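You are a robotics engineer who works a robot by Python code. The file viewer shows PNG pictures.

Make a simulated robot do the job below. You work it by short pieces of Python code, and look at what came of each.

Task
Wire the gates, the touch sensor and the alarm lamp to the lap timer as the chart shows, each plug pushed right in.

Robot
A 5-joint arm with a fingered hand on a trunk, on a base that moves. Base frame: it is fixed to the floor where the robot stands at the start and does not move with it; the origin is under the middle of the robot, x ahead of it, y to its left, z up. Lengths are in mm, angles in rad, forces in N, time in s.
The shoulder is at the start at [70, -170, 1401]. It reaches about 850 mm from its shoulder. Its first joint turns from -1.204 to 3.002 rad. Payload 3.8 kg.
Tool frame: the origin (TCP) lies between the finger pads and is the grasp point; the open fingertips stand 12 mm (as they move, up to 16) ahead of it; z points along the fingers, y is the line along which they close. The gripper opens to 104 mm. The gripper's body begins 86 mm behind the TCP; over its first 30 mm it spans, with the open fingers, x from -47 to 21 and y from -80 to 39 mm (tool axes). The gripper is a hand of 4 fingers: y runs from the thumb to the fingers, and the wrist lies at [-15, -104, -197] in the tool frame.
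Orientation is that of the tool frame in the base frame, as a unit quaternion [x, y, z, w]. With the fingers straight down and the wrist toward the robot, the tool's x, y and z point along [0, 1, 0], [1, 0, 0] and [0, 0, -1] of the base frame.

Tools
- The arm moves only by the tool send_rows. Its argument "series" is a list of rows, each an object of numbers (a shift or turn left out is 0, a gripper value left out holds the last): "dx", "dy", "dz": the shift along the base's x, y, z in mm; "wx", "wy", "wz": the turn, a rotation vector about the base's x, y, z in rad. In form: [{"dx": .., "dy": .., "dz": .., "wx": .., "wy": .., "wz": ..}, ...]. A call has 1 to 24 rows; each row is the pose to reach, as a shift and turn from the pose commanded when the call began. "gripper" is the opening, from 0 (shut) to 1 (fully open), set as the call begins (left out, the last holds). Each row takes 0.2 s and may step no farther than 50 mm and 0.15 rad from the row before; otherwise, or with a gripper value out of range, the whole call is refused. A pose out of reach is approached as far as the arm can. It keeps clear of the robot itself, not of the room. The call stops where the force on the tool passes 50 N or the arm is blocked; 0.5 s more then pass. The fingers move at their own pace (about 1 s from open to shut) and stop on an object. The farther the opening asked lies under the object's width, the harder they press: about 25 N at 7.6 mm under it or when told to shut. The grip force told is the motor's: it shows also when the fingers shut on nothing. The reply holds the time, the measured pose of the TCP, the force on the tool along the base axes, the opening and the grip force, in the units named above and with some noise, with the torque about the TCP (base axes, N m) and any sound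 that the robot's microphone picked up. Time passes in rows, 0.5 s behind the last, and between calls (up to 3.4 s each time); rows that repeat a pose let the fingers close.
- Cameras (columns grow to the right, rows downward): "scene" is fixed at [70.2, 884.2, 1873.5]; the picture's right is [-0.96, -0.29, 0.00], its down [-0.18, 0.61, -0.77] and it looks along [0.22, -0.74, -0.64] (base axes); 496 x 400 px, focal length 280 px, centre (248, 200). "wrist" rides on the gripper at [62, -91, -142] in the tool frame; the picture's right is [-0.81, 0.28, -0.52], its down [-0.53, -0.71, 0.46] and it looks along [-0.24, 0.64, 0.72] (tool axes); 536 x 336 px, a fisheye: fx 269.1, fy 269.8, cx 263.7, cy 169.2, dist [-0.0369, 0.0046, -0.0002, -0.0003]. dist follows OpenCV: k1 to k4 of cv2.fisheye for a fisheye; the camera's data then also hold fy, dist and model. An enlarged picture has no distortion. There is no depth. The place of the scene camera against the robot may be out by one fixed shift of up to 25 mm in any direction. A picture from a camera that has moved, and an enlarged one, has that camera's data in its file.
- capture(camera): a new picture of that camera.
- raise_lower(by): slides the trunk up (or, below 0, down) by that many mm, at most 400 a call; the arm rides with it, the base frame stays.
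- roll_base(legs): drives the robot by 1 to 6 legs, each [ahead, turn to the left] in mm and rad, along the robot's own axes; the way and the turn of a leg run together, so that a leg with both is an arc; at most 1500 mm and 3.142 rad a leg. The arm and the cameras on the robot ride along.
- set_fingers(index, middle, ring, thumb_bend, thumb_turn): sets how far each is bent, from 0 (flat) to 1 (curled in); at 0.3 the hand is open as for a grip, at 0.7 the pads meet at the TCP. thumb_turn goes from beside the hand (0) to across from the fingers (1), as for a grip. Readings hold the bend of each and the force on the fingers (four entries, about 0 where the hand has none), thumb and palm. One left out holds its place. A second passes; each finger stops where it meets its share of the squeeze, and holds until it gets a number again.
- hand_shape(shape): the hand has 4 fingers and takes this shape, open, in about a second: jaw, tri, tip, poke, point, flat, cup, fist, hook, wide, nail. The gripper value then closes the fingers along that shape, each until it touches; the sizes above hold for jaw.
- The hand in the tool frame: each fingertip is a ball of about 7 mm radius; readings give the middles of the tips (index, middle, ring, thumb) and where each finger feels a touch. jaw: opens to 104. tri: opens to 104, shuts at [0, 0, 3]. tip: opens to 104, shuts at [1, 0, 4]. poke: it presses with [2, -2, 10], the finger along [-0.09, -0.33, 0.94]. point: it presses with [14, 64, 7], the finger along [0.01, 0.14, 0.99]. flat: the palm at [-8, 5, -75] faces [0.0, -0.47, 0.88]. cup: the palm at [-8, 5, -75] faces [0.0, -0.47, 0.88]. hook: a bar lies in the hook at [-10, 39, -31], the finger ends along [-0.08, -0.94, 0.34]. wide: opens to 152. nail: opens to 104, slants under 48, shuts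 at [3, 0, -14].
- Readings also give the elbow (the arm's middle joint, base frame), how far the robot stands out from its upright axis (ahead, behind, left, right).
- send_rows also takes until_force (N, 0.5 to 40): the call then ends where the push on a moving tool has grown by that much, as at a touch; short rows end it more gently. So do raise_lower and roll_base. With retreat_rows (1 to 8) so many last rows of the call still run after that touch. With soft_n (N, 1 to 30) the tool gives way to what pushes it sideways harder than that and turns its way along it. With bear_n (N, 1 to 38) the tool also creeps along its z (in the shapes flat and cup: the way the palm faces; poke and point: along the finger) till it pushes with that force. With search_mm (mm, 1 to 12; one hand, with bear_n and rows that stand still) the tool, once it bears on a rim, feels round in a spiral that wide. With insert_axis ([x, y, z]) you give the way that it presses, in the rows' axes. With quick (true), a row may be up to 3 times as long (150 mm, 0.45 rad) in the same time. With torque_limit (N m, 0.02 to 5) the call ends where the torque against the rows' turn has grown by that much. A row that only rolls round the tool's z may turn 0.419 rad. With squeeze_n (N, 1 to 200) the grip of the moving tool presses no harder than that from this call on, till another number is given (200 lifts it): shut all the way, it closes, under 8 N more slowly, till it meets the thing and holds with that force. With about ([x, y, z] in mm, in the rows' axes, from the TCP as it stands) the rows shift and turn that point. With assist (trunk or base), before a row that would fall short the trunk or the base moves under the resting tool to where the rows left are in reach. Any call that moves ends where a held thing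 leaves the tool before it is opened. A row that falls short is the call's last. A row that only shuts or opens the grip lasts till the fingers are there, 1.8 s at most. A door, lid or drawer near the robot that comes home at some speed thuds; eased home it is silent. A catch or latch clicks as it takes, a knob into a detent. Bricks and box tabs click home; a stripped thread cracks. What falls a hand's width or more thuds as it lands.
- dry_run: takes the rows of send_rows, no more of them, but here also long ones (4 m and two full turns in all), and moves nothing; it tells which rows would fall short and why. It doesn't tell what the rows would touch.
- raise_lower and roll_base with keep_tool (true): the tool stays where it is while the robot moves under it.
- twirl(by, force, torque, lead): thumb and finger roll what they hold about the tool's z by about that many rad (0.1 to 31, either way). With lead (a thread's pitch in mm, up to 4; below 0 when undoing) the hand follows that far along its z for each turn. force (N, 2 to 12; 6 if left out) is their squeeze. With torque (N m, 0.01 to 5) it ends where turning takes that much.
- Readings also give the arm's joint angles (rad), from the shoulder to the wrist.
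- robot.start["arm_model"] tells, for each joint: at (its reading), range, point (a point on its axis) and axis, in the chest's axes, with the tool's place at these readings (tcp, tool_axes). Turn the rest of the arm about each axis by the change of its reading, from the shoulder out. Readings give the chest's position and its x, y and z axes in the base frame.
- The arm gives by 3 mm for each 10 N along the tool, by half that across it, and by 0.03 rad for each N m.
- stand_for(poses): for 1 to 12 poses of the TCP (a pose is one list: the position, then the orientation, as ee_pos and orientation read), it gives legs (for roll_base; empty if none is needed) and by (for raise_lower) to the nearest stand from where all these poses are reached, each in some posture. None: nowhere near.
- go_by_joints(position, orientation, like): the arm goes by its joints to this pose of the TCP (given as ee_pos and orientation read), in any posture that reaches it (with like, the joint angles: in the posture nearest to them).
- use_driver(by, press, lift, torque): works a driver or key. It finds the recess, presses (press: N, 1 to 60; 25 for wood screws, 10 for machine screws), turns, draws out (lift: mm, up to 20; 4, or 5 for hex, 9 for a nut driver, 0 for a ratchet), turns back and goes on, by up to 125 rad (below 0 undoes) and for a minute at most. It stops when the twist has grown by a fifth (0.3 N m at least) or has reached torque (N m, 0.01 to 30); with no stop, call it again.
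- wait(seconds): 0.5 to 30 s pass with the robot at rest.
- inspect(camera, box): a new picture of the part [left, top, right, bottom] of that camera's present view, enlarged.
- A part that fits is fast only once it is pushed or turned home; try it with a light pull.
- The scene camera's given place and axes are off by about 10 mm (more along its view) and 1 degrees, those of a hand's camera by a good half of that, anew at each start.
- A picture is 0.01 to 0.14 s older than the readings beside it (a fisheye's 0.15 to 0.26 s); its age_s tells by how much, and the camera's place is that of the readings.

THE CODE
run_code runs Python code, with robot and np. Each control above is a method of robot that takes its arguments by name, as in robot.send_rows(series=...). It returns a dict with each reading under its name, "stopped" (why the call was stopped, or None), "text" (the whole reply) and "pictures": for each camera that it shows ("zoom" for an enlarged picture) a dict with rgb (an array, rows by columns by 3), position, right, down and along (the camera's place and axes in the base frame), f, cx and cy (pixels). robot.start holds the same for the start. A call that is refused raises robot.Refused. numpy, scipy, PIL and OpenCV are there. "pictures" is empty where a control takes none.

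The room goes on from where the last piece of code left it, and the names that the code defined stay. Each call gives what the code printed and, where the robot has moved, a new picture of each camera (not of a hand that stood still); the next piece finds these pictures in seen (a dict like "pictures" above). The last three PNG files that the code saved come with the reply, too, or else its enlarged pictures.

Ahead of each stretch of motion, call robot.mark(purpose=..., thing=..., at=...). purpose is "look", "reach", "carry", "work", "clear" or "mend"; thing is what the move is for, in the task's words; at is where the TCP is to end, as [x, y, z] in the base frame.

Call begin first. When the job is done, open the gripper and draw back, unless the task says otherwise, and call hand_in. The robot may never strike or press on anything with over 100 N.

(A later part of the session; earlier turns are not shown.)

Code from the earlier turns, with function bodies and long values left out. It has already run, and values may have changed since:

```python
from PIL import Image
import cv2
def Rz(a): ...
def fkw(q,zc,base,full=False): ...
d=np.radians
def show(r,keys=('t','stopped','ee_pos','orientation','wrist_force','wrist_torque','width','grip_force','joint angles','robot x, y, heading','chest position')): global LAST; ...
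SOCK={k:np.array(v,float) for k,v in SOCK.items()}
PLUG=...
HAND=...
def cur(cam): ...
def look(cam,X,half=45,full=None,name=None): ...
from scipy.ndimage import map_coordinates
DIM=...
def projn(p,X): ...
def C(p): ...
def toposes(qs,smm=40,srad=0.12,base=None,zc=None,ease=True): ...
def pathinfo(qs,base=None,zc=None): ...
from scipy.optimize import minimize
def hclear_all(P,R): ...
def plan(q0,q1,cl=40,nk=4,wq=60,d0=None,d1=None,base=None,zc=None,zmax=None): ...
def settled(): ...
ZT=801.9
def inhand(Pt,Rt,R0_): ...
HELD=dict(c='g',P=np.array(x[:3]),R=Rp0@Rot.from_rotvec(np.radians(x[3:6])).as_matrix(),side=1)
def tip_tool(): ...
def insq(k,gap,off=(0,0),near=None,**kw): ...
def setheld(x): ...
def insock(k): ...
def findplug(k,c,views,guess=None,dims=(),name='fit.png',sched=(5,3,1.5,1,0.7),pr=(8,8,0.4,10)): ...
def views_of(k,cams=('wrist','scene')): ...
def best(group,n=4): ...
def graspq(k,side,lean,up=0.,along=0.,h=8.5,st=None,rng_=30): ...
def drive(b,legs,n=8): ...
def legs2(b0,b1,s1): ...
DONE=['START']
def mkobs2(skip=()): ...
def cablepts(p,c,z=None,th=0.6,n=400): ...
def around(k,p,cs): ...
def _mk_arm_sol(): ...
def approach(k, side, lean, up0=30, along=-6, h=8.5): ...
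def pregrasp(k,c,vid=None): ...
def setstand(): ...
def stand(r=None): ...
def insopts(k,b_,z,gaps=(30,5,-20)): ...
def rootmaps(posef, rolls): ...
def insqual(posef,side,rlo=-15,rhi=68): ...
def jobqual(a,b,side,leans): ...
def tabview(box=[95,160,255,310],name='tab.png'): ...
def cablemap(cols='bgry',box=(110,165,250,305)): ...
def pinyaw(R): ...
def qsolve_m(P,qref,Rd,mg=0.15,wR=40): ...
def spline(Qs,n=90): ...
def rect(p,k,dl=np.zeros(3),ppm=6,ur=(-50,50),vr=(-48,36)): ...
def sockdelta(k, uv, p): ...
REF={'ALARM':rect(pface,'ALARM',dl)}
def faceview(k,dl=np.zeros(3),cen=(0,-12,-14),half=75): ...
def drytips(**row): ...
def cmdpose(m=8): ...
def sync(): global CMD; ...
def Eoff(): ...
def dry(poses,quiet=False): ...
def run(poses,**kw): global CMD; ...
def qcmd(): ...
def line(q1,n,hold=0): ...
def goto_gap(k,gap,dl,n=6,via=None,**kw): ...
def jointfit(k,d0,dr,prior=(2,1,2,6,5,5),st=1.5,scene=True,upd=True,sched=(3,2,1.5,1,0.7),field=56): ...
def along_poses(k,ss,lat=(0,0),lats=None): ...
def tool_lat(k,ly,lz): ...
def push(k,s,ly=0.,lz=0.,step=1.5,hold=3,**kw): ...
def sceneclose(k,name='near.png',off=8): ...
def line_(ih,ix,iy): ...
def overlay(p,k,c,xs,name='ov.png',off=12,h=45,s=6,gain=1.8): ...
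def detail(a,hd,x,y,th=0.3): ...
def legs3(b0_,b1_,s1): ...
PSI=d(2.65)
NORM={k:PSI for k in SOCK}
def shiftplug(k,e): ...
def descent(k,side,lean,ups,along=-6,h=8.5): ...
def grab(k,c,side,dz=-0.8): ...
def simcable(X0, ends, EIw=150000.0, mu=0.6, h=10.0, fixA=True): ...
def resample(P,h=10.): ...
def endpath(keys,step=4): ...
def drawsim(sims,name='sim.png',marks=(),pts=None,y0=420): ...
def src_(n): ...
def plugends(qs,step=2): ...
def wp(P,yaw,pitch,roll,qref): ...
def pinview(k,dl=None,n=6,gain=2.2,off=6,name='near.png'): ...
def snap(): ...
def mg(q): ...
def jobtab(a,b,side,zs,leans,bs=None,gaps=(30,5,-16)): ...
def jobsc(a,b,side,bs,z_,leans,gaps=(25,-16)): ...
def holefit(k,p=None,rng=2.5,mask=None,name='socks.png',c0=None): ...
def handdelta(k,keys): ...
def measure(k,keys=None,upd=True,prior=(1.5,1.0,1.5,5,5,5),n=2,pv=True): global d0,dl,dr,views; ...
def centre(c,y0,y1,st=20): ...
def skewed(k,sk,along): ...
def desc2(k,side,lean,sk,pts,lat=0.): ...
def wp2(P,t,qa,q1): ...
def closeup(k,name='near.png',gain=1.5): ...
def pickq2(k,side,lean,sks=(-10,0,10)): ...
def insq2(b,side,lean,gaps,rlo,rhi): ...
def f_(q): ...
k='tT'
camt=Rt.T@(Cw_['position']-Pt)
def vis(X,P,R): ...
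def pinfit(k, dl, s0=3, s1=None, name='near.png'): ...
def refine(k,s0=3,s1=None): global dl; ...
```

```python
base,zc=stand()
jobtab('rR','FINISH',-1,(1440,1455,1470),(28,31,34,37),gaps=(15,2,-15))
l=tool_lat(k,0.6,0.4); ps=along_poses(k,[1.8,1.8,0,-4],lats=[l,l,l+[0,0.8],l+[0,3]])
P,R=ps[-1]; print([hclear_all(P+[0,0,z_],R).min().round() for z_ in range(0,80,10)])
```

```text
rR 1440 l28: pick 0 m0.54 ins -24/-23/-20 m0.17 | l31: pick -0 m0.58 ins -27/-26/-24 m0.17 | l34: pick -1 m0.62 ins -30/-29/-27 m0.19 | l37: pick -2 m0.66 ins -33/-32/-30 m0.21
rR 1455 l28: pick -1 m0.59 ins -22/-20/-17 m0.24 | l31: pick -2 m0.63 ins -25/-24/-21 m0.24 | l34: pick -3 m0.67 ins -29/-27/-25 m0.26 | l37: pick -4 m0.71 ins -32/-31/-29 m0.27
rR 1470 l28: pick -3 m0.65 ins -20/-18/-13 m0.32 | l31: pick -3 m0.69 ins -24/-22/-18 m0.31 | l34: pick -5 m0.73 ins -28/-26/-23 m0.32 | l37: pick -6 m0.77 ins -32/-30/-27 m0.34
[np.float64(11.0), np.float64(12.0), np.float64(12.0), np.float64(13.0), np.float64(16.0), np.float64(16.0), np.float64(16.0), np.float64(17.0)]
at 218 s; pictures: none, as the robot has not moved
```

```python
robot.mark(purpose='clear',thing='yellow plug in the timer TOUCH socket',at=(ps[-1][0]+[0,0,72]).round().tolist())
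r=run(ps,gripper=0.25)
r=robot.raise_lower(by=72); show(r); sync()
DONE.append('tT'); OB=mkobs2(); closeup('tT')
base,zc=stand(); LEAN=31
x,D=findplug('rR','r',views_of('rR',('scene',)),pr=(5,5,0.1,6),sched=(4,3,1.5,1,0.7),name='fit2.png')
qg,ro=graspq('rR',-1,LEAN,up=17,along=-5); print(qg,ro)
qs=plan(qcmd(),qg,cl=45,d0=(-0.9,-0.3,0.1),d1=(0,-0.25,-0.97),zmax=935); pathinfo(qs); ps=toposes(qs); print(len(ps)); dry(ps)
for P,R in ps[::2]: print(P.round(),R[:,2].round(2))
```

```text
{'t': 219.3, 'stopped': None, 'ee_pos': [836.4, -114.8, 849.2], 'wrist_force': [0.7, 0.0, -0.1], 'width': 24.9, 'grip_force': 0.0, 'joint angles': [-0.4, 0.922, 0.0, 1.087, 0.0, -0.031, 0.428], 'chest position': [188.7, -450.8, 1394.4]}
settled [ 835.33 -112.71  849.21] minus cmd [-0.88  3.48  0.64] [-0.01 -0.08  0.18]
{'t': 220.7, 'stopped': None, 'ee_pos': [837.4, -115.5, 921.0], 'orientation': [-0.03, 0.957, 0.053, 0.283], 'wrist_force': [0.2, -0.2, -0.1], 'wrist_torque': [0.0, -0.01, 0.02], 'width': 25.9, 'grip_force': 0.1, 'joint angles': [-0.407, 0.927, 0.0, 1.093, 0.0, -0.033, 0.436], 'robot x, y, heading': [188.0, -453.7, 1.588], 'chest position': [190.6, -450.8, 1464.7]}
fit [ 782.38 -392.79  808.85  -79.87] sd [0.31 0.68 0.1  1.22] med 0.18 75
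[-0.53  0.7   1.17 -1.08  1.45] -1.1772974552328415
path [[836, -115, 921], [816, -127, 923], [807, -159, 921], [809, -201, 920], [815, -249, 919], [813, -298, 912], [802, -341, 891], [787, -373, 859], [781, -386, 832]]
clear [16, 32, 41, 45, 45, 51, 51, 45, 43, 45, 49, 51, 35, 28] margin [0.48 1.11 1.03 0.91 1.55] maxstep 0.021
15
15 rows: every row is in reach
[ 825. -118.  923.] [ 0.52  0.08 -0.85]
[ 807. -168.  920.] [ 0.5  -0.12 -0.86]
[ 811. -217.  920.] [ 0.49 -0.29 -0.82]
[ 815. -264.  918.] [ 0.45 -0.44 -0.78]
[ 811. -311.  907.] [ 0.36 -0.54 -0.76]
[ 796. -355.  879.] [ 0.24 -0.58 -0.78]
[ 782. -382.  845.] [ 0.12 -0.55 -0.83]
[ 781. -386.  831.] [ 0.07 -0.51 -0.86]
at 221 s; pictures: scene, wrist, near.png, fit2.png
```

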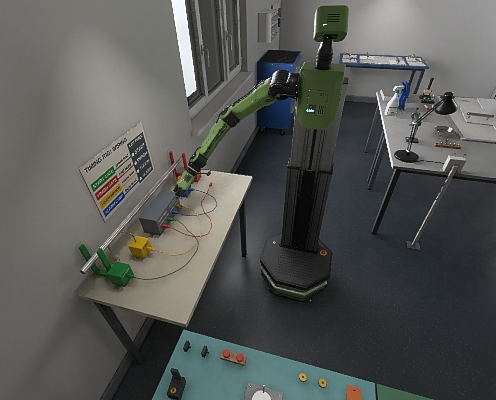

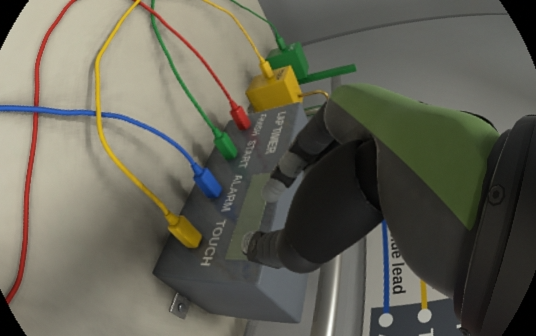

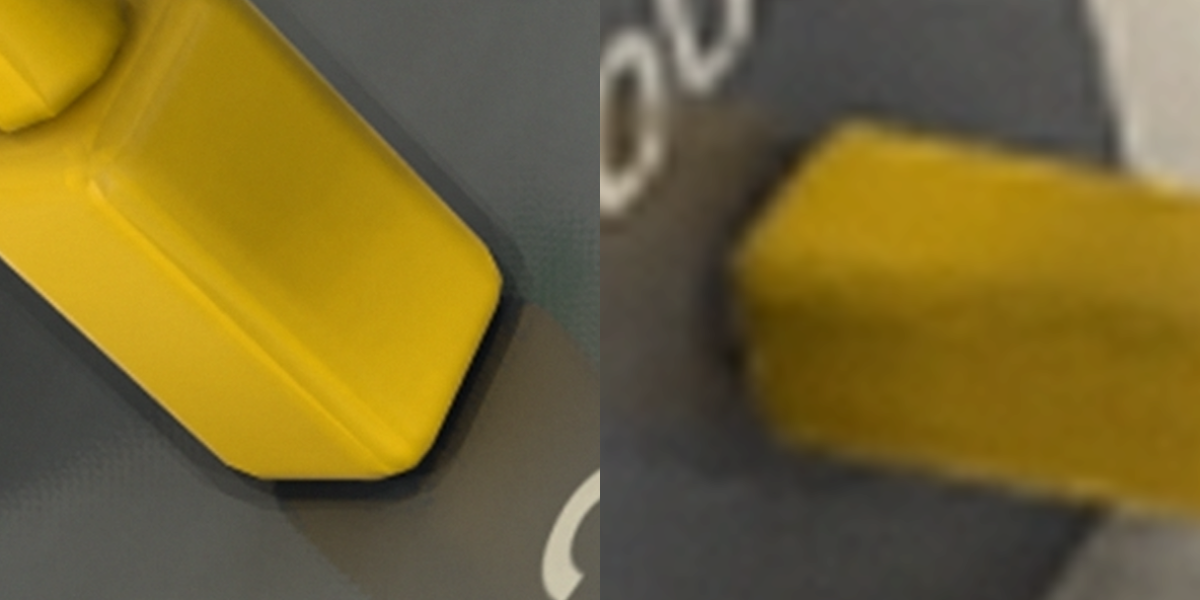

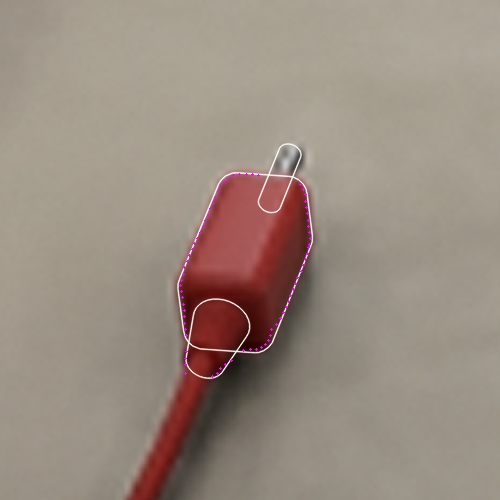

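```python
robot.mark(purpose='reach',thing='the red lead\'s other plug',at=(ps[-1][0]-[0,0,18]).round().tolist())
r=run(ps+[ps[-1]]*2); setstand()
x=pregrasp('rR','r')
```

```text
{'t': 224.2, 'stopped': None, 'ee_pos': [781.6, -385.1, 832.0], 'wrist_force': [0.3, 0.0, 0.2], 'width': 25.9, 'grip_force': 0.1, 'joint angles': [-0.534, 0.707, 0.0, 1.171, 0.0, -1.087, 1.454], 'chest position': [190.3, -451.0, 1464.7]}
settled [ 781.75 -384.02  828.64] minus cmd [ 0.44  1.87 -2.03] [ 0.08 -0.08  0.01]
fit [ 782.78 -391.81  808.06  -81.8 ] sd [0.56 0.52 0.59 0.52] med 0.23 90
plug in tool [ 3.84  0.02 21.7 ]
at 224 s; pictures: scene, wrist, fit.png
```

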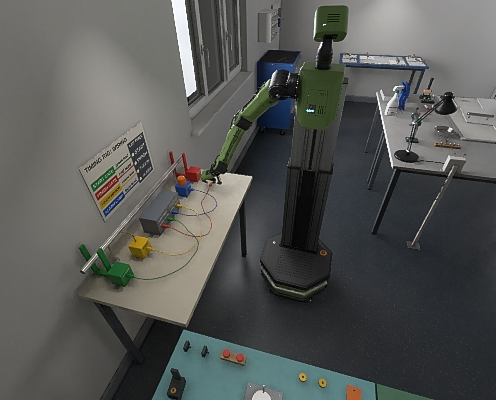

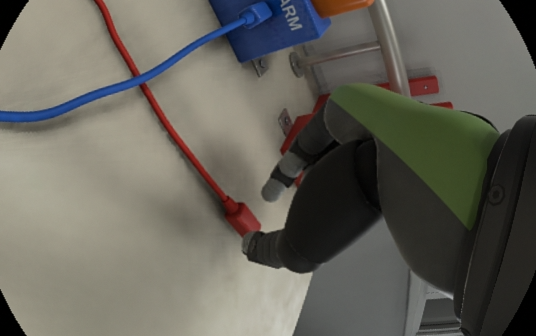

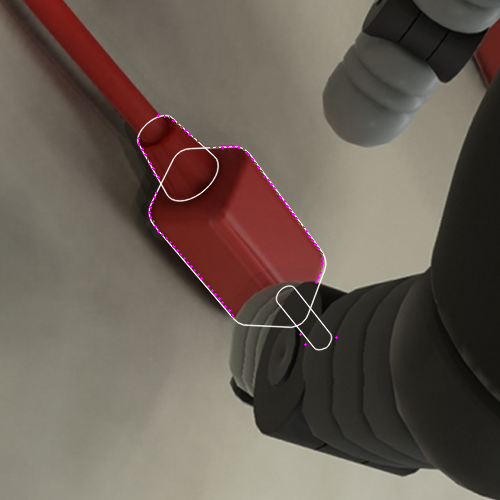

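```python
ps=descent('rR',-1,LEAN,[12,7,3,1,-1,-2.5,-3.5,-4.5],along=-4)
r=run(ps,until_force=1.8)
Pt,Rt=settled(); print('tip heights',[(Pt+Rt@np.array(t))[2]-ZT for t in (r['fingertips'][0],r['fingertips'][3])])
x=pregrasp('rR','r')
```

```text
{'t': 226.5, 'stopped': "stopped in row 8: the force on the tool changed by as much as was asked; the commanded pose now lies on the row's line, as far along as the tool got", 'ee_pos': [782.4, -387.2, 813.3], 'wrist_force': [0.2, 0.5, 0.1], 'width': 29.3, 'grip_force': 0.1, 'joint angles': [-0.461, 0.674, 0.0, 1.045, 0.0, -1.031, 1.422], 'chest position': [190.4, -450.9, 1464.6]}
SHORT/STOP
settled [ 784.51 -386.42  812.91] minus cmd [2.54 0.78 0.59] [0. 0. 0.]
tip heights [np.float64(8.222747539702937), np.float64(8.882699693864993)]
fit [ 786.55 -394.05  808.6   -81.52] sd [0.57 0.57 0.52 0.57] med 0.07 76
plug in tool [-4.53  1.07  7.7 ]
at 226 s; pictures: scene, wrist, fit.png
```

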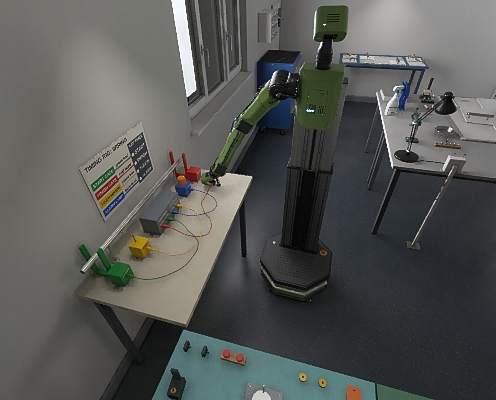

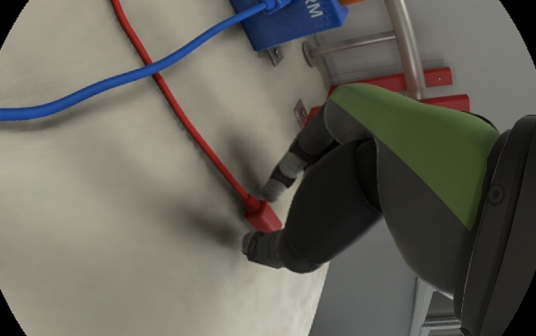

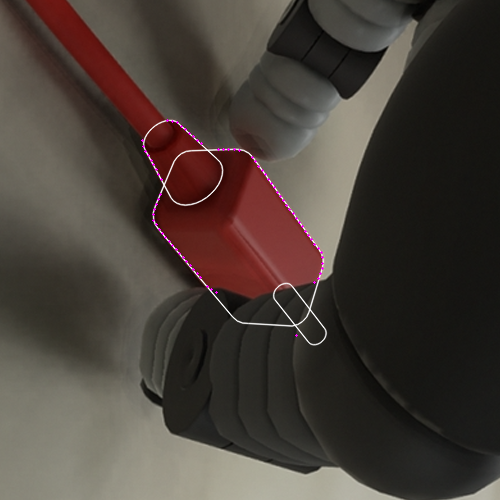

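```python
Pa,Ra=CMD
r=run([(Pa+np.array([0,0,-0.3])*t,Ra) for t in (0.5,1,1,1)],gripper=0.0); print(r['fingertips'],r.get('touch'),r['finger forces'])
Pt,Rt=settled(); xy,yaw=PLUG['rR']; HELD.update(c='r',side=-1,P=np.array([-4.5,0,7.5]),R=Rt.T@Rz(d(yaw)))
k='FINISH'
dl,views=jointfit(k,np.zeros(3),np.array([0,0,1.]),prior=(1.5,1,1,5,3,5),scene=False,sched=(4,3,2,1.5,1,0.7))
base,zc=stand()
for gap,dy_,dz_ in ((3,0,0),(-14,0,0),(15,0,25),(15,10,15),(15,14,10),(15,12,20),(18,14,22),(12,16,14),(15,20,10),(15,0,40)):
    try:
        q,ro=insq(k,gap,off=(dy_,dz_),near=-22); P,R=fkw(q,zc,base); print(gap,dy_,dz_,round(ro),q.round(2),vis(SOCK[k],P,R),hclear_all(P,R).min().round())
    except Exception as e: print(gap,dy_,dz_,e)
```

```text
{'t': 228.3, 'stopped': None, 'ee_pos': [782.1, -387.2, 813.4], 'wrist_force': [1.6, -0.4, 2.3], 'width': 7.4, 'grip_force': 25.0, 'joint angles': [-0.459, 0.674, 0.0, 1.045, 0.0, -1.031, 1.422], 'chest position': [188.8, -450.8, 1464.1]}
settled [ 784.17 -386.38  813.04] minus cmd [2.19 0.81 1.02] [-0.01 -0.01 -0.03]
[[0.9, 12.1, 4.4], [-8.6, -3.2, -54.7], [-24.0, -6.8, -62.6], [0.5, -9.5, 2.7]] [[0.9, 9.1, 5.0], None, None, [-0.2, -5.6, 4.0]] [27.3, 0.0, 0.0, 0.0, 24.2, 0.1]
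fit [-4.6   1.2   6.42 -1.4  -0.24 -1.99  0.  ] sd [0.46 0.59 0.78 3.69 1.96 1.9  1.5 ] med 0.12 46
delta [0. 0. 0.] tip rel [-88.4    9.87 -31.51] yaw,pitch [-86.15   0.27] held [-4.6   1.2   6.42] [-0.86 -0.03  0.51] touch [[0.9, 9.1, 5.0], None, None, [-0.2, -5.6, 4.0]]
3 0 0 -22 [-0.84  0.85  0.95  0.09  0.37] (-8, [342.0, 199.0]) 22.0
-14 0 0 -18 [-0.77  0.83  0.8   0.23  0.36] (-8, [339.0, 191.0]) 5.0
15 0 25 -27 [-0.99  0.94  1.18 -0.11  0.48] (-10, [330.0, 197.0]) 41.0
15 10 15 -25 [-0.93  0.91  1.13 -0.07  0.44] (-2, [331.0, 206.0]) 37.0
15 14 10 -24 [-0.9   0.89  1.11 -0.05  0.42] (1, [333.0, 210.0]) 32.0
15 12 20 -25 [-0.95  0.93  1.16 -0.09  0.47] (-2, [328.0, 206.0]) 39.0
18 14 22 -25 [-0.96  0.94  1.19 -0.11  0.48] (-1, [326.0, 207.0]) 42.0
12 16 14 -24 [-0.91  0.91  1.11 -0.05  0.44] (1, [329.0, 209.0]) 34.0
15 20 10 -23 [-0.89  0.89  1.11 -0.05  0.43] (4, [330.0, 213.0]) 32.0
15 0 40 -29 [-1.06  1.    1.26 -0.16  0.55] (-8, [322.0, 193.0]) 42.0
at 228 s; pictures: scene, wrist, fit.png
```

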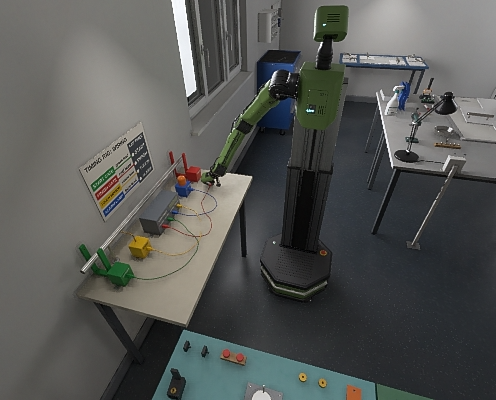

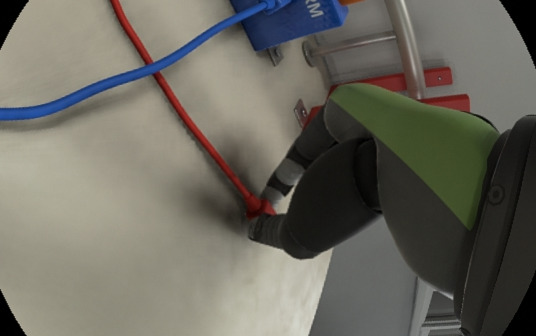

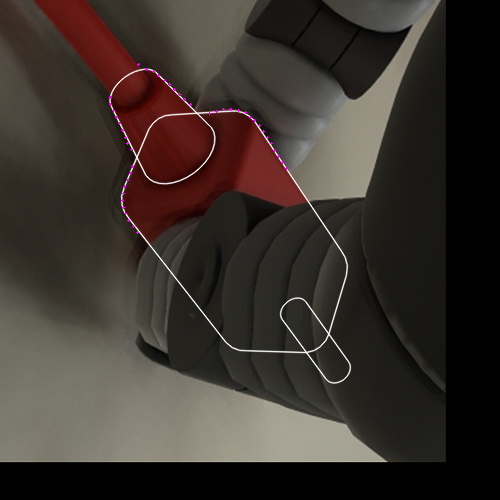

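```python
fw=cur('wrist'); Pt,Rt=settled(); Cw_=C(fw); Cs=C(cur('scene'))['position']
def scenevis(X,q):
    P,R,pts=fkw(q,zc,base,True); S=np.vstack([np.c_[P+HAND[:,:3]@R.T,HAND[:,3]],[np.r_[P+R@[1,11,4],7.5]],[np.r_[pts[2]*t+pts[3]*(1-t),45] for t in np.linspace(0,1,8)]])
    v=Cs-X; v/=np.linalg.norm(v); w=S[:,:3]-X; dd=np.linalg.norm(w-np.outer(w@v,v),axis=1)-S[:,3]; return round(dd.min()),int(dd.argmin())
for gap,dy_,dz_ in ((15,22,10),(15,24,5),(3,0,0),(-7,0,0)):
    q,ro=insq(k,gap,off=(dy_,dz_),near=-22); P,R=fkw(q,zc,base); tip=P+R@tip_tool()
    v=SOCK[k]-(P+R@camt); print(gap,dy_,dz_,vis(SOCK[k],P,R),'scene: socket',scenevis(SOCK[k],q),'tip',scenevis(tip,q),'wrist ray',v/np.linalg.norm(v))
pinview(k)
```

```text
15 22 10 (6, [264.0, 269.0]) scene: socket (4, 11) tip (-1, 11) wrist ray [ 0.77  0.16 -0.61]
15 24 5 (7, [267.0, 274.0]) scene: socket (5, 12) tip (-1, 11) wrist ray [ 0.79  0.16 -0.6 ]
3 0 0 (-8, [284.0, 244.0]) scene: socket (2, 11) tip (0, 11) wrist ray [ 0.75  0.28 -0.59]
-7 0 0 (-11, [278.0, 237.0]) scene: socket (-4, 11) tip (0, 11) wrist ray [ 0.73  0.31 -0.61]
[array([-22.7,  -3.4]), array([-9.7, 13.7]), array([ -3.2, -20.2])]
at 228 s; pictures: near.png
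```

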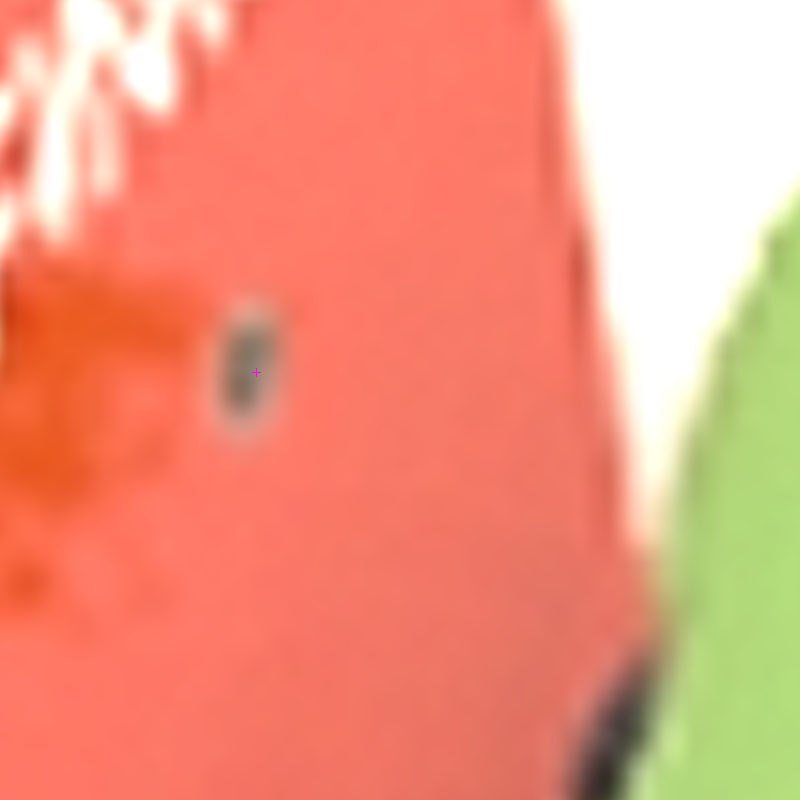

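```python
q1,ro=insq(k,15,off=(22,8),near=-22); qa=qcmd(); P1=fkw(q1,zc,base)[0]; print(P1,ro)
W=[qa,wp2([784,-387,832],0.05,qa,q1),wp2([800,-394,853],0.5,qa,q1),q1]
qs=spline(W); pathinfo(qs); ps=toposes(qs,smm=30,srad=0.12); print(len(ps))
for P,R in ps[::2]:
    a=R@HELD['R'][:,0]; print(P.round(),np.degrees([np.arctan2(a[1],a[0]),np.arcsin(a[2])]).round(),(P+R@tip_tool()).round())
assert dry(ps)
```

```text
[ 826.18 -408.51  853.12] -22.66673203573365
clear [9, 21, 31, 38, 41, 42, 42, 42, 41, 39, 38, 38, 37, 35] margin [0.27 1.07 1.01 0.94 1.58] maxstep 0.016
14
[ 783. -387.  827.] [-81.   1.] [ 790. -422.  824.]
[ 790. -389.  845.] [-68.   2.] [ 805. -422.  843.]
[ 796. -392.  851.] [-54.   3.] [ 817. -421.  849.]
[ 800. -394.  853.] [-41.   3.] [ 828. -418.  852.]
[ 805. -397.  853.] [-28.   2.] [ 837. -414.  851.]
[ 813. -402.  853.] [-14.   1.] [ 848. -410.  850.]
[ 823. -407.  853.] [-1.  0.] [ 860. -407.  849.]
14 rows: every row is in reach
at 228 s; pictures: scene, wrist
```

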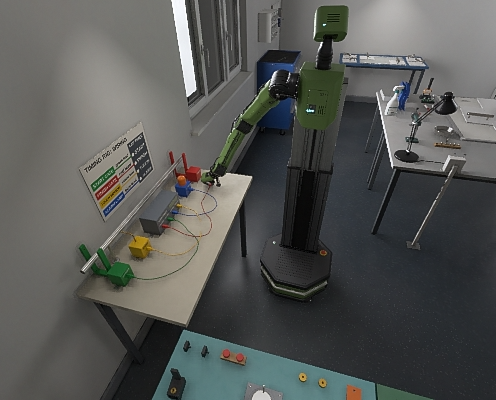

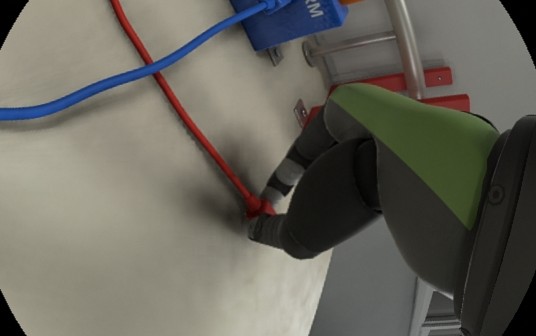

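```python
robot.mark(purpose='carry',thing='red lead plug to the FINISH gate socket',at=ps[-1][0].round().tolist())
r=run(ps+[ps[-1]]*2); print(r['fingertips'],r['touch'],r['finger forces'])
d0,dr,sd=handdelta(k,[k])
dl,views=jointfit(k,d0,dr,prior=(1.5,1,1.5,5,5,5),st=1.0,sched=(4,3,2,1.5,1,0.7),scene=False)
REF[k]=rect(look('wrist',SOCK[k]+[0,-8,-4],72),k,dl); Image.fromarray(np.clip(REF[k]*1.4,0,255).astype('uint8')).save('rect.png')
pinview(k,dl,gain=1.5,off=14)
```

```text
{'t': 231.6, 'stopped': None, 'ee_pos': [825.8, -409.1, 852.5], 'wrist_force': [0.0, -0.1, 0.3], 'width': 8.0, 'grip_force': 11.2, 'joint angles': [-0.887, 0.887, 0.0, 1.098, 0.0, -0.042, 0.422], 'chest position': [189.2, -450.7, 1464.1]}
settled [ 825.86 -407.69  851.6 ] minus cmd [-0.32  0.83 -1.52] [-0.1  -0.04  0.04]
[[0.9, 12.1, 4.4], [-8.5, -2.5, -58.8], [-26.0, -3.6, -66.6], [1.4, -10.8, 2.6]] [[1.0, 7.8, 4.2], None, None, [2.1, -6.2, 3.4]] [11.3, 0.1, 0.0, 0.0, 11.2, 0.0]
FINISH hole off mm [-0.34 -0.04] r 2.2199999999999998 score 35.5
delta [0.15 0.18 0.25] rot [ 0. -0.  0.] sd ray 2.0 cost 0.0
fit [-3.27  0.79  7.45  0.11  1.85 -4.4   0.  ] sd [0.52 0.67 0.94 3.37 2.15 2.25 1.  ] med 0.06 51
delta [0.15 0.18 0.25] tip rel [-15.76  19.62   5.58] yaw,pitch [-4.73 -0.02] held [-3.27  0.79  7.45] [-0.84 -0.11  0.54] touch [[1.0, 7.8, 4.2], None, None, [2.1, -6.2, 3.4]]
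[array([-22.7,  -3.4]), array([-9.7, 13.7]), array([ -3.2, -20.2])]
at 232 s; pictures: scene, wrist, fit.png, rect.png, near.png
```

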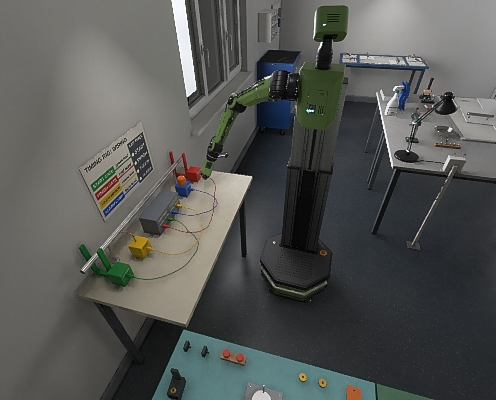

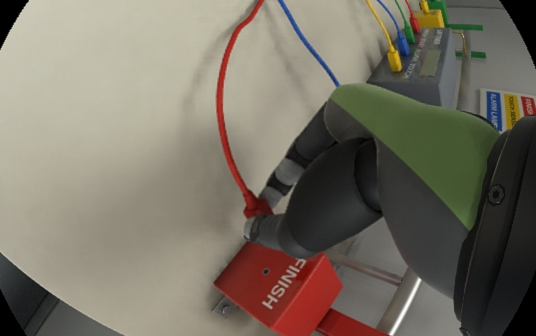

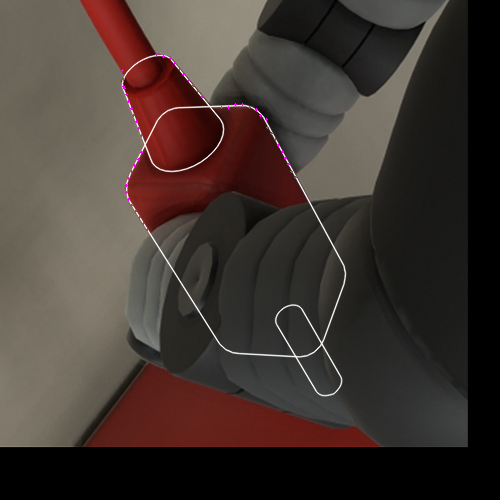

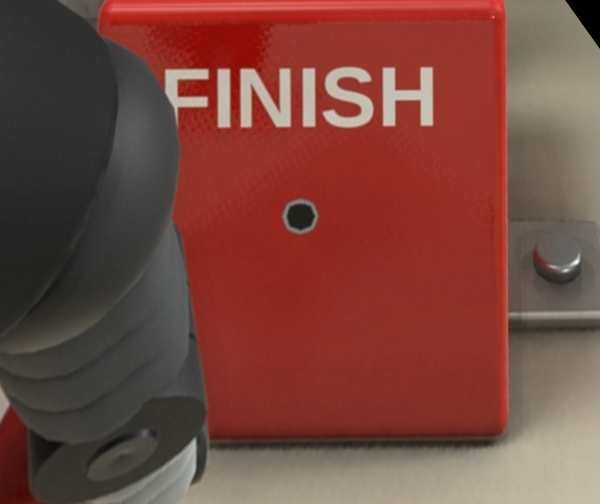

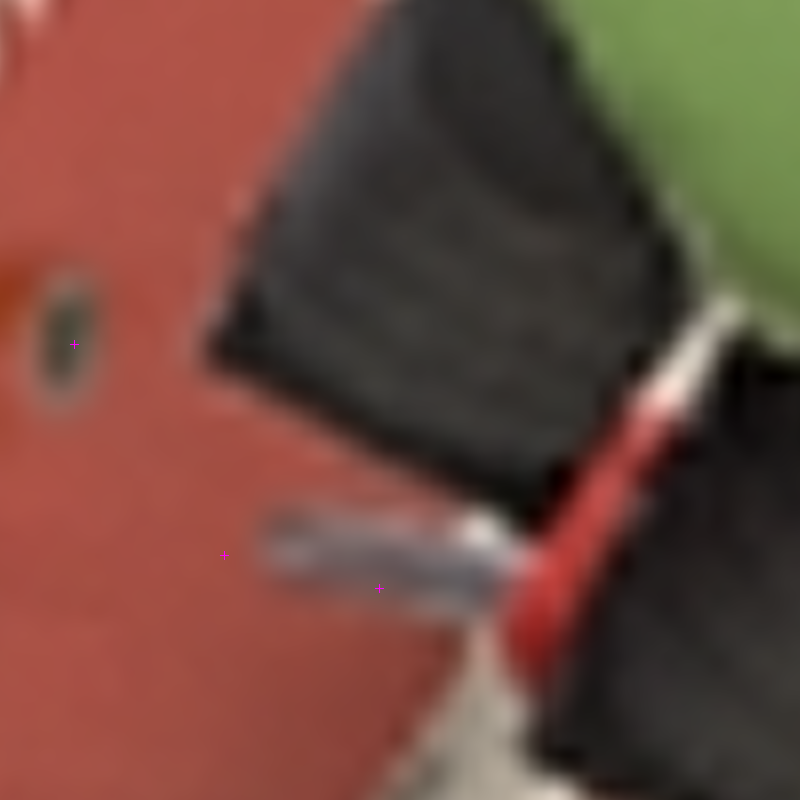

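```python
def scene_avg(X,n=6):
    acc=[]
    for i in range(n): p=look('scene',X,20); acc.append(p['rgb'].astype(np.float32))
    return np.mean(acc,0),C(p)
def greyness(A):
    return np.clip(A[...,2]/(A[...,0]+1),0,1.2)
Xo=SOCK[k]-Rz(NORM[k])[:,0]*14; A,Cp=scene_avg(Xo); Gm=greyness(A); c=projn(Cp,SOCK[k][None])[0]
yy,xx=np.mgrid[:A.shape[0],:A.shape[1]]; m=(abs(xx-c[0])<4)&(abs(yy-c[1])<6); bg=np.median(Gm[m]); w=np.maximum(Gm-bg-0.05,0)*m
HOFF=np.array([(w*xx).sum(),(w*yy).sum()])/w.sum()-c; print('hole offset px',HOFF,bg)
def pinfit2(k,dl,L=8.5,rng=3.5):
    D=DIM[HELD['c']]; Pt,Rt=settled(); tip=Pt+Rt@tip_tool()+dl; a=Rt@HELD['R'][:,0]; A,Cp=scene_avg(SOCK[k]-Rz(NORM[k])[:,0]*14); G=greyness(A)
    c=projn(Cp,np.array([tip,tip-a*L])); ax=(c[1]-c[0])/L; ppm=Cp['f']/((tip-Cp['position'])@Cp['along']); ss=np.arange(-2.5,L,0.35); oo=np.arange(-3,3.01,0.3)
    prof=np.where(ss<-0.35,0,np.clip(0.7+(ss+0.35)*0.8,0,D['rp'])); T=cv2.GaussianBlur((abs(oo[None])<prof[:,None]).astype(np.float32),(0,0),1.5); T-=T.mean(); T/=np.linalg.norm(T)
    def sc(v):
        a2=Rz(v[2]*0.05)[:2,:2]@ax; n=np.array([-a2[1],a2[0]]); n*=ppm/np.linalg.norm(n); q=c[0]+v[:2]+ss[:,None,None]*a2+oo[None,:,None]*n
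        I=np.minimum(map_coordinates(G,[q[...,1],q[...,0]],order=1,mode='nearest'),0.95); I=I-I.mean(); return (I*T).sum()/np.linalg.norm(I)
    gr=np.arange(-rng,rng+0.01,0.35)*ppm; b=max(((sc(np.array([u,v,0])),u,v) for u in gr for v in gr))
    s=minimize(lambda v:-sc(v)+0.004*v[2]**2,[b[1],b[2],0],method='Nelder-Mead',options=dict(initial_simplex=np.array([b[1],b[2],0])+np.vstack([np.zeros(3),np.eye(3)*0.6]))); v=s.x
    pts=np.array([c[0]+v[:2],c[0]+v[:2]+Rz(v[2]*0.05)[:2,:2]@ax*L]); print('pin shift mm',v[:2]/ppm,'turn deg',np.degrees(v[2]*0.05).round(1),'ncc',round(-s.fun,2))
    return Cp,pts-HOFF,ppm,L
def refine2(k,**kw):
    global dl
    Cp,pts,ppm,L=pinfit2(k,dl,**kw); Pt,Rt=settled(); f0=inhand(Pt,Rt,HELD['R']); D=DIM[HELD['c']]; t=pts[1]-pts[0]; t/=np.linalg.norm(t); n=np.array([-t[1],t[0]])
    def h(x):
        P,R=f0(x); tip=P+R[:,0]*(D['la']+D['lp'])+dl+dr*x[6]; e=(projn(Cp,np.array([tip,tip-R[:,0]*L]))-pts)/ppm; return np.array([e[0]@t/0.3,e[0]@n/0.2,e[1]@n/0.25])
    x=np.r_[HELD['P'],0,0,0,0.]; r0=h(x); J=np.array([(h(x+np.eye(7)[i]*0.05)-r0)/0.05 for i in range(7)]).T; Hn=FITH+J.T@J
    x=x-np.linalg.solve(Hn,J.T@r0); print('left',h(x),'dx',x-np.r_[HELD['P'],0,0,0,0]); 
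    g_=lambda x:(lambda P,R:P+R[:,0]*(D['la']+D['lp'])+dr*x[6])(*f0(x)); Jt=np.array([(g_(x+np.eye(7)[i]*0.05)-g_(x))/0.05 for i in range(7)]).T; sdt=np.sqrt(np.diag(Jt@np.linalg.inv(Hn)@Jt.T))
    setheld(x); dl=dl+dr*x[6]; U=Rz(NORM[k]); a=U.T@Rt@HELD['R'][:,0]
    print('refined: delta',dl,'tip rel',U.T@(Pt+Rt@tip_tool()+dl-SOCK[k]),'+-',sdt,'yaw,pitch',np.degrees([np.arctan2(a[1],a[0]),np.arcsin(a[2])]),'held',HELD['P'],HELD['R'][:,0],'true-cmd',Pt+dl-CMD[0])
dl,views=jointfit(k,d0,dr,prior=(1.5,0.7,1.5,5,5,5),st=1.5,sched=(2,1.5,1,0.7),scene=False)
refine2(k); pinview(k,dl,gain=1.5,off=14)
REF[k]=rect(look('wrist',SOCK[k]+[0,-8,-4],72),k,dl)
```

```text
hole offset px [-0.36  0.15] 0.45146227
fit [-3.27  0.77  7.6   0.11  0.06 -0.37  0.  ] sd [0.5  0.55 0.82 3.44 2.12 2.25 1.5 ] med 0.05 50
delta [0.15 0.18 0.25] tip rel [-15.7   19.36   5.51] yaw,pitch [-5.09  0.07] held [-3.27  0.77  7.6 ] [-0.84 -0.11  0.54] touch [[1.0, 7.8, 4.2], None, None, [2.1, -6.2, 3.4]]
pin shift mm [ 1.77 -0.64] turn deg -1.8 ncc 0.92
left [-0.27 -0.13  0.26] dx [ 0.36 -0.38 -0.63 -0.33  0.86  0.64 -1.88]
refined: delta [-1.32 -0.12  1.37] tip rel [-17.8   19.04   6.6 ] +- [0.41 0.48 0.39] yaw,pitch [-4.82 -0.97] held [-2.9   0.39  6.97] [-0.83 -0.1   0.55] true-cmd [-1.64  0.71 -0.15]
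[array([-22.7,  -3.4]), array([-9.7, 13.7]), array([ -3.2, -20.2])]
at 232 s; pictures: fit.png, near.png
```

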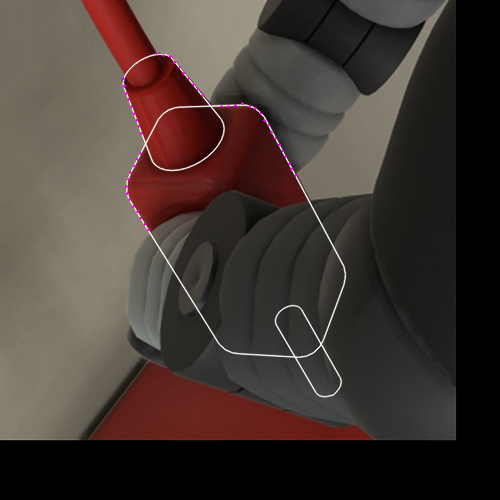

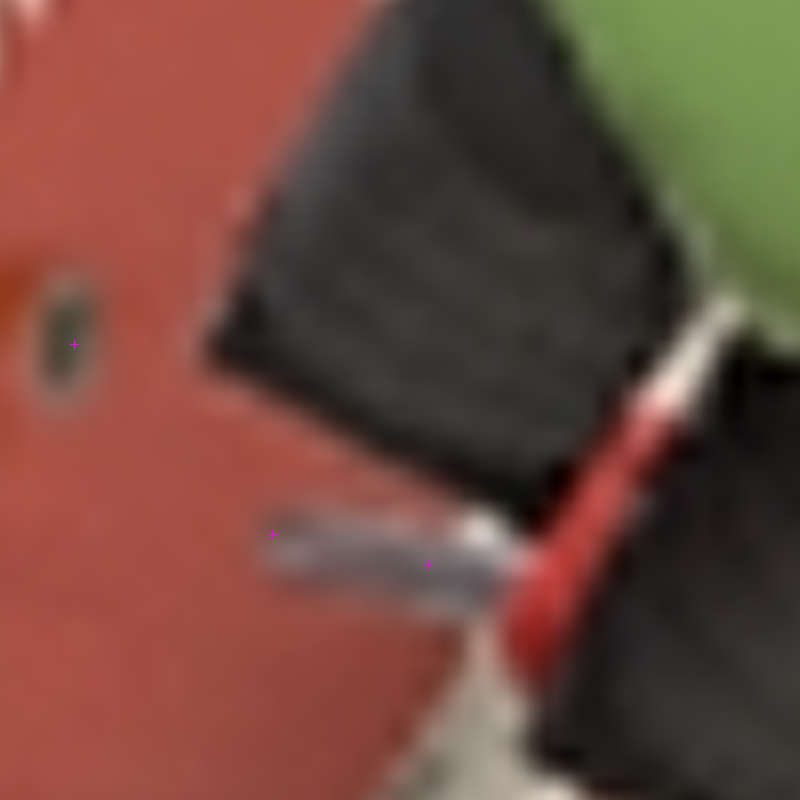

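```python
import inspect as _insp
ps,q=goto_gap(k,3.5,dl,n=5,near=-22)
print([np.round(p[0],1) for p in ps])
robot.mark(purpose='carry',thing='red plug to the FINISH gate socket',at=[float(v) for v in ps[-1][0]])
r=run(ps+[ps[-1]]*2)
print(r['text'][:900] if isinstance(r,dict) else r)
```

```text
[array([ 827.6, -410.6,  852.4]), array([ 831.4, -415.9,  850.7]), array([ 836.1, -422.5,  848.5]), array([ 839.9, -427.8,  846.8]), array([ 841.3, -429.8,  846.1])]
{'t': 233.1, 'stopped': None, 'ee_pos': [841.9, -429.8, 846.1], 'wrist_force': [0.1, 0.4, 0.2], 'width': 8.0, 'grip_force': 11.6, 'joint angles': [-0.838, 0.846, 0.0, 0.939, 0.0, 0.117, 0.288], 'chest position': [189.1, -450.8, 1464.1]}
settled [ 840.59 -428.82  846.26] minus cmd [-0.71  1.02  0.18] [-0.15  0.08  0.09]
t: 233.1
ee_pos: [841.9, -429.8, 846.1]
orientation: [-0.128, 0.937, -0.171, 0.277]
wrist_force: [0.1, 0.4, 0.2]
mean force: [-0.07, -0.41, -0.35]
wrist_torque: [0.05, -0.01, -0.02]
width: 8.0
grip_force: 11.6
shape: tip
bend: [0.65, 1.0, 1.0, 0.68, 1.0]
finger forces: [11.2, 0.0, 0.1, 0.0, 11.1, 0.0]
fingertips: [[0.9, 12.1, 4.4], [-8.5, -2.5, -58.8], [-26.0, -3.6, -66.6], [1.4, -10.8, 2.6]]
touch: [[1.3, 8.5, 3.6], -, -, [1.7, -6.0, 3.3]]
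joint angles: [-0.838, 0.846, 0.0, 0.939, 0.0, 0.117, 0.288]
elbow: [617.1, -521.1, 1290.7]
joints allow a turn about the tool's z of: [0.0, 0.0]
trunk travel left (down, up): [-917.0, 23.0]
robot x, y, heading: [188.0, -453.7, 1.588]
stands out: [272.0, 272.0, 309.0, 667.0]
chest position: [189.1, -450.8, 1464.1]
chest axes: [[-0.0194, 0.9998, 0.0], [-0.9998, -0.0194, 0.0003], [0.0003, 0.0, 1.0]]
at 233 s; pictures: scene, wrist
```

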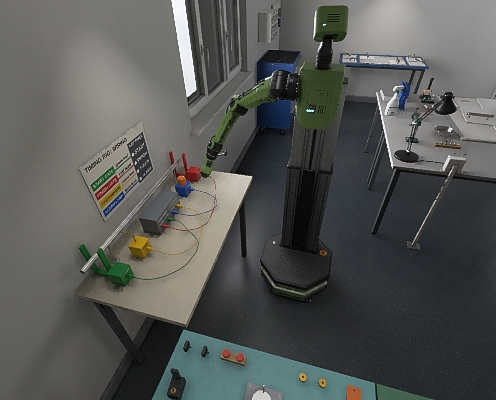

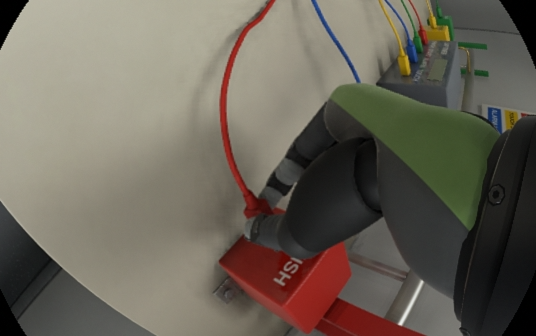

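```python
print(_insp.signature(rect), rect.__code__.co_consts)
for nm in ['cen','CEN','cenF','c0','half']:
    if nm in globals(): print(nm, globals()[nm])
out=faceview(k,dl,half=70)
print(type(out), getattr(out,'shape',None))
```

```text
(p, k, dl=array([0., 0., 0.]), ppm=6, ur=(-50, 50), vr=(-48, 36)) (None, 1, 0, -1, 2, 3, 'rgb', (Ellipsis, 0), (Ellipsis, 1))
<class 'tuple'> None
at 233 s; pictures: rect.png
```

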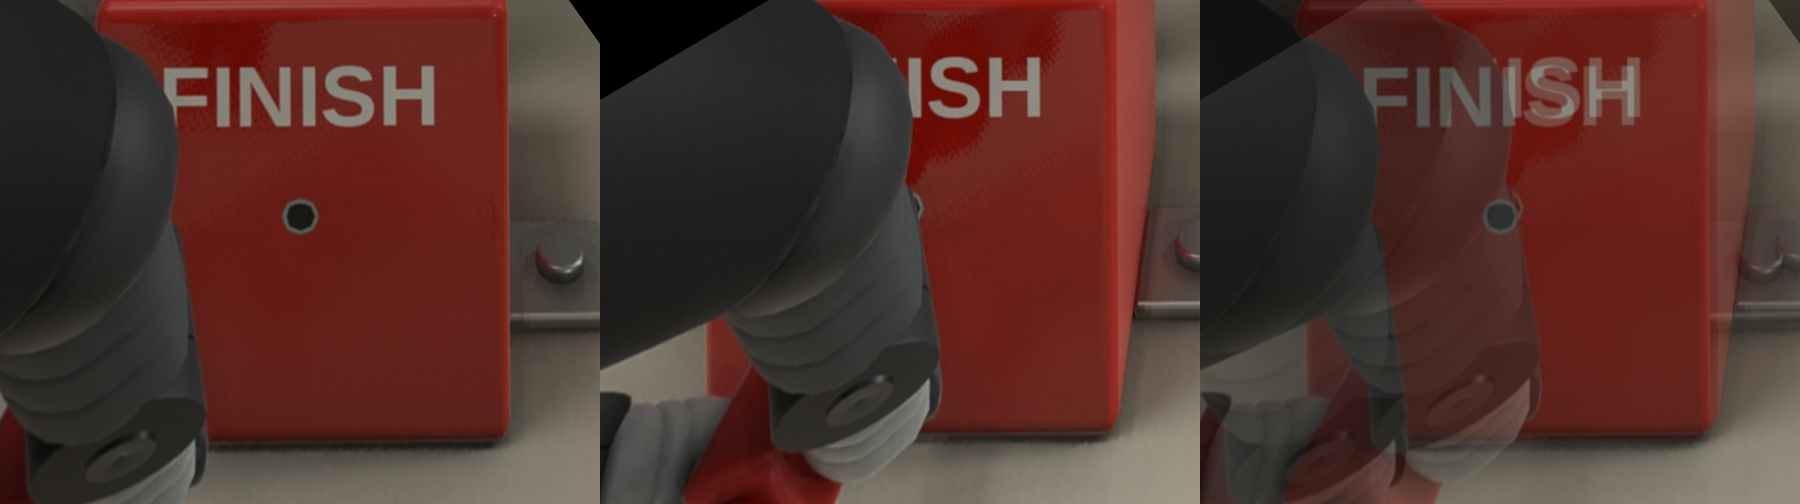

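```python
import cv2
print([getattr(o,'shape',type(o)) for o in out])
def facedelta(k,dl,n=3,box=(305,50,450,135)):
    res=[]
    for i in range(n):
        o=faceview(k,dl,half=70)
        im=[x for x in o if isinstance(x,np.ndarray)][0]
        a=REF[k][box[1]:box[3],box[0]+20:box[2],1].astype(np.float32)
        b=im[box[1]-30:box[3]+30,box[0]+20-30:box[2]+30,1].astype(np.float32)
        m=cv2.matchTemplate(b,a,cv2.TM_CCOEFF_NORMED)
        _,mx,_,(x,y)=cv2.minMaxLoc(m)
        sx=(m[y,x-1]-m[y,x+1])/(2*(m[y,x-1]-2*m[y,x]+m[y,x+1])); sy=(m[y-1,x]-m[y+1,x])/(2*(m[y-1,x]-2*m[y,x]+m[y+1,x]))
        res.append((x+sx-30,y+sy-30,mx))
    return np.array(res),o
res_,o_=facedelta(k,dl)
print(res_, res_.mean(0)/6)
pw=[x for x in o_ if isinstance(x,dict)]
print(pw[0].keys() if pw else None)
if pw:
    v=np.array(SOCK[k])-np.array(pw[0]['position']); print(v/np.linalg.norm(v), np.linalg.norm(v))
print(SOCK[k], NORM)
```

```text
[<class 'dict'>, (504, 600, 3)]
[[ 5.8  -8.51  0.97]
 [ 5.79 -8.51  0.97]
 [ 5.79 -8.51  0.97]] [ 0.97 -1.42  0.16]
dict_keys(['position', 'right', 'down', 'along', 'f', 'cx', 'cy', 'age_s', 'rgb'])
[ 0.74  0.33 -0.59] 209.27459265851988
[ 878.33 -428.04  841.51] {'START': np.float64(0.046251225177849735), 'TOUCHs': np.float64(0.046251225177849735), 'tF': np.float64(0.046251225177849735), 'tS': np.float64(0.046251225177849735), 'tA': np.float64(0.046251225177849735), 'tT': np.float64(0.046251225177849735), 'ALARM': np.float64(0.046251225177849735), 'FINISH': np.float64(0.046251225177849735)}
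at 233 s; pictures: rect.png
```

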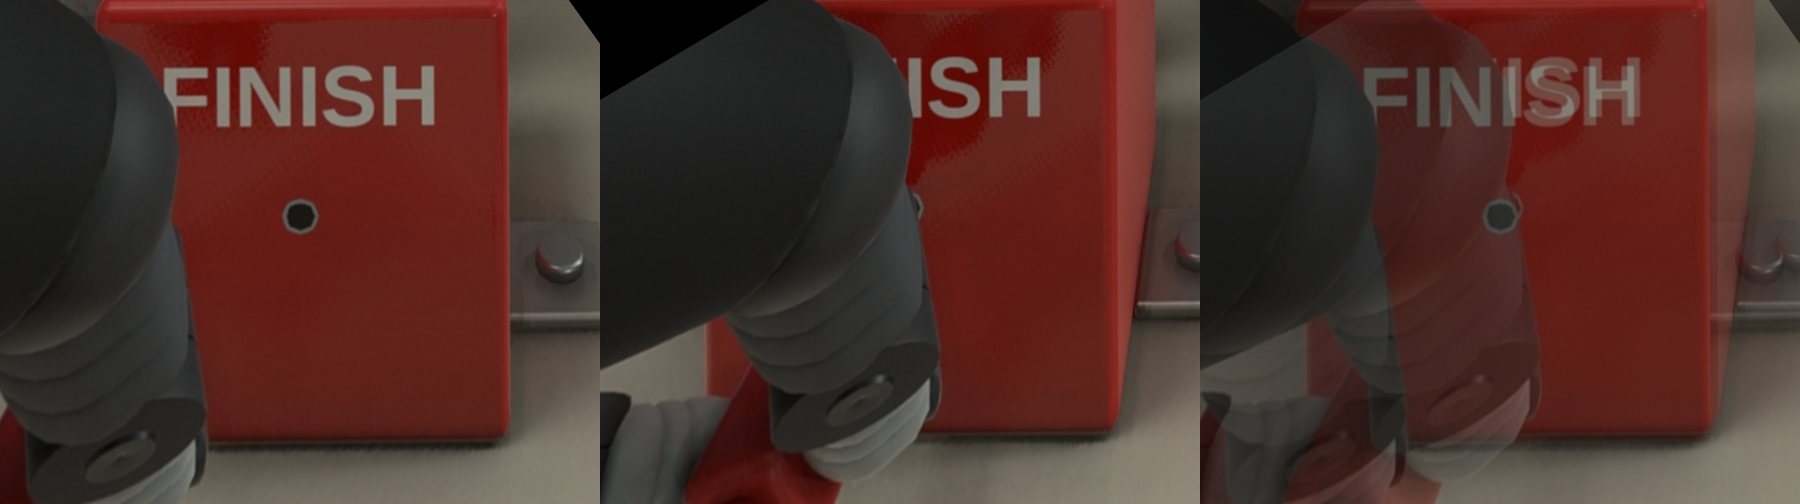

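```python
dl_prev=dl.copy(); HELD_prev=__import__('copy').deepcopy(HELD)
d0=dl+np.array([-0.045,0.97,-1.42]); dr=np.array([0.74,0.33,-0.59])
dl,views=jointfit(k,d0,dr,scene=False)
print('dl',dl)
out=refine2(k)
print(out if not isinstance(out,tuple) else [np.round(x,2) if isinstance(x,np.ndarray) and x.size<10 else type(x) for x in out])
print('dl',dl)
pinview(k,dl,gain=1.5,off=14)
```

```text
fit [-3.16  0.47  7.08 -0.4  -0.6  -0.2   0.  ] sd [0.55 0.73 1.05 3.98 2.06 2.23 1.5 ] med 0.05 50
delta [-1.36  0.85 -0.05] tip rel [-3.55  1.37  0.71] yaw,pitch [0.14 0.54] held [-3.16  0.47  7.08] [-0.83 -0.1   0.54] touch [[1.3, 8.5, 3.6], None, None, [1.7, -6.0, 3.3]]
dl [-1.36  0.85 -0.05]
pin shift mm [ 2.07 -1.05] turn deg 1.4 ncc 0.83
left [-0.51  0.57 -0.84] dx [ 0.42 -0.44 -0.65 -0.82  0.95  0.48 -1.88]
refined: delta [-2.76  0.23  1.06] tip rel [-5.63  0.5   1.76] +- [0.4 0.5 0.4] yaw,pitch [ 0.21 -0.52] held [-2.74  0.03  6.44] [-0.83 -0.1   0.56] true-cmd [-3.46  1.25  1.24]
None
dl [-2.76  0.23  1.06]
[array([-22.7,  -3.4]), array([-9.7, 13.7]), array([ -3.2, -20.2])]
at 233 s; pictures: fit.png, near.png
```

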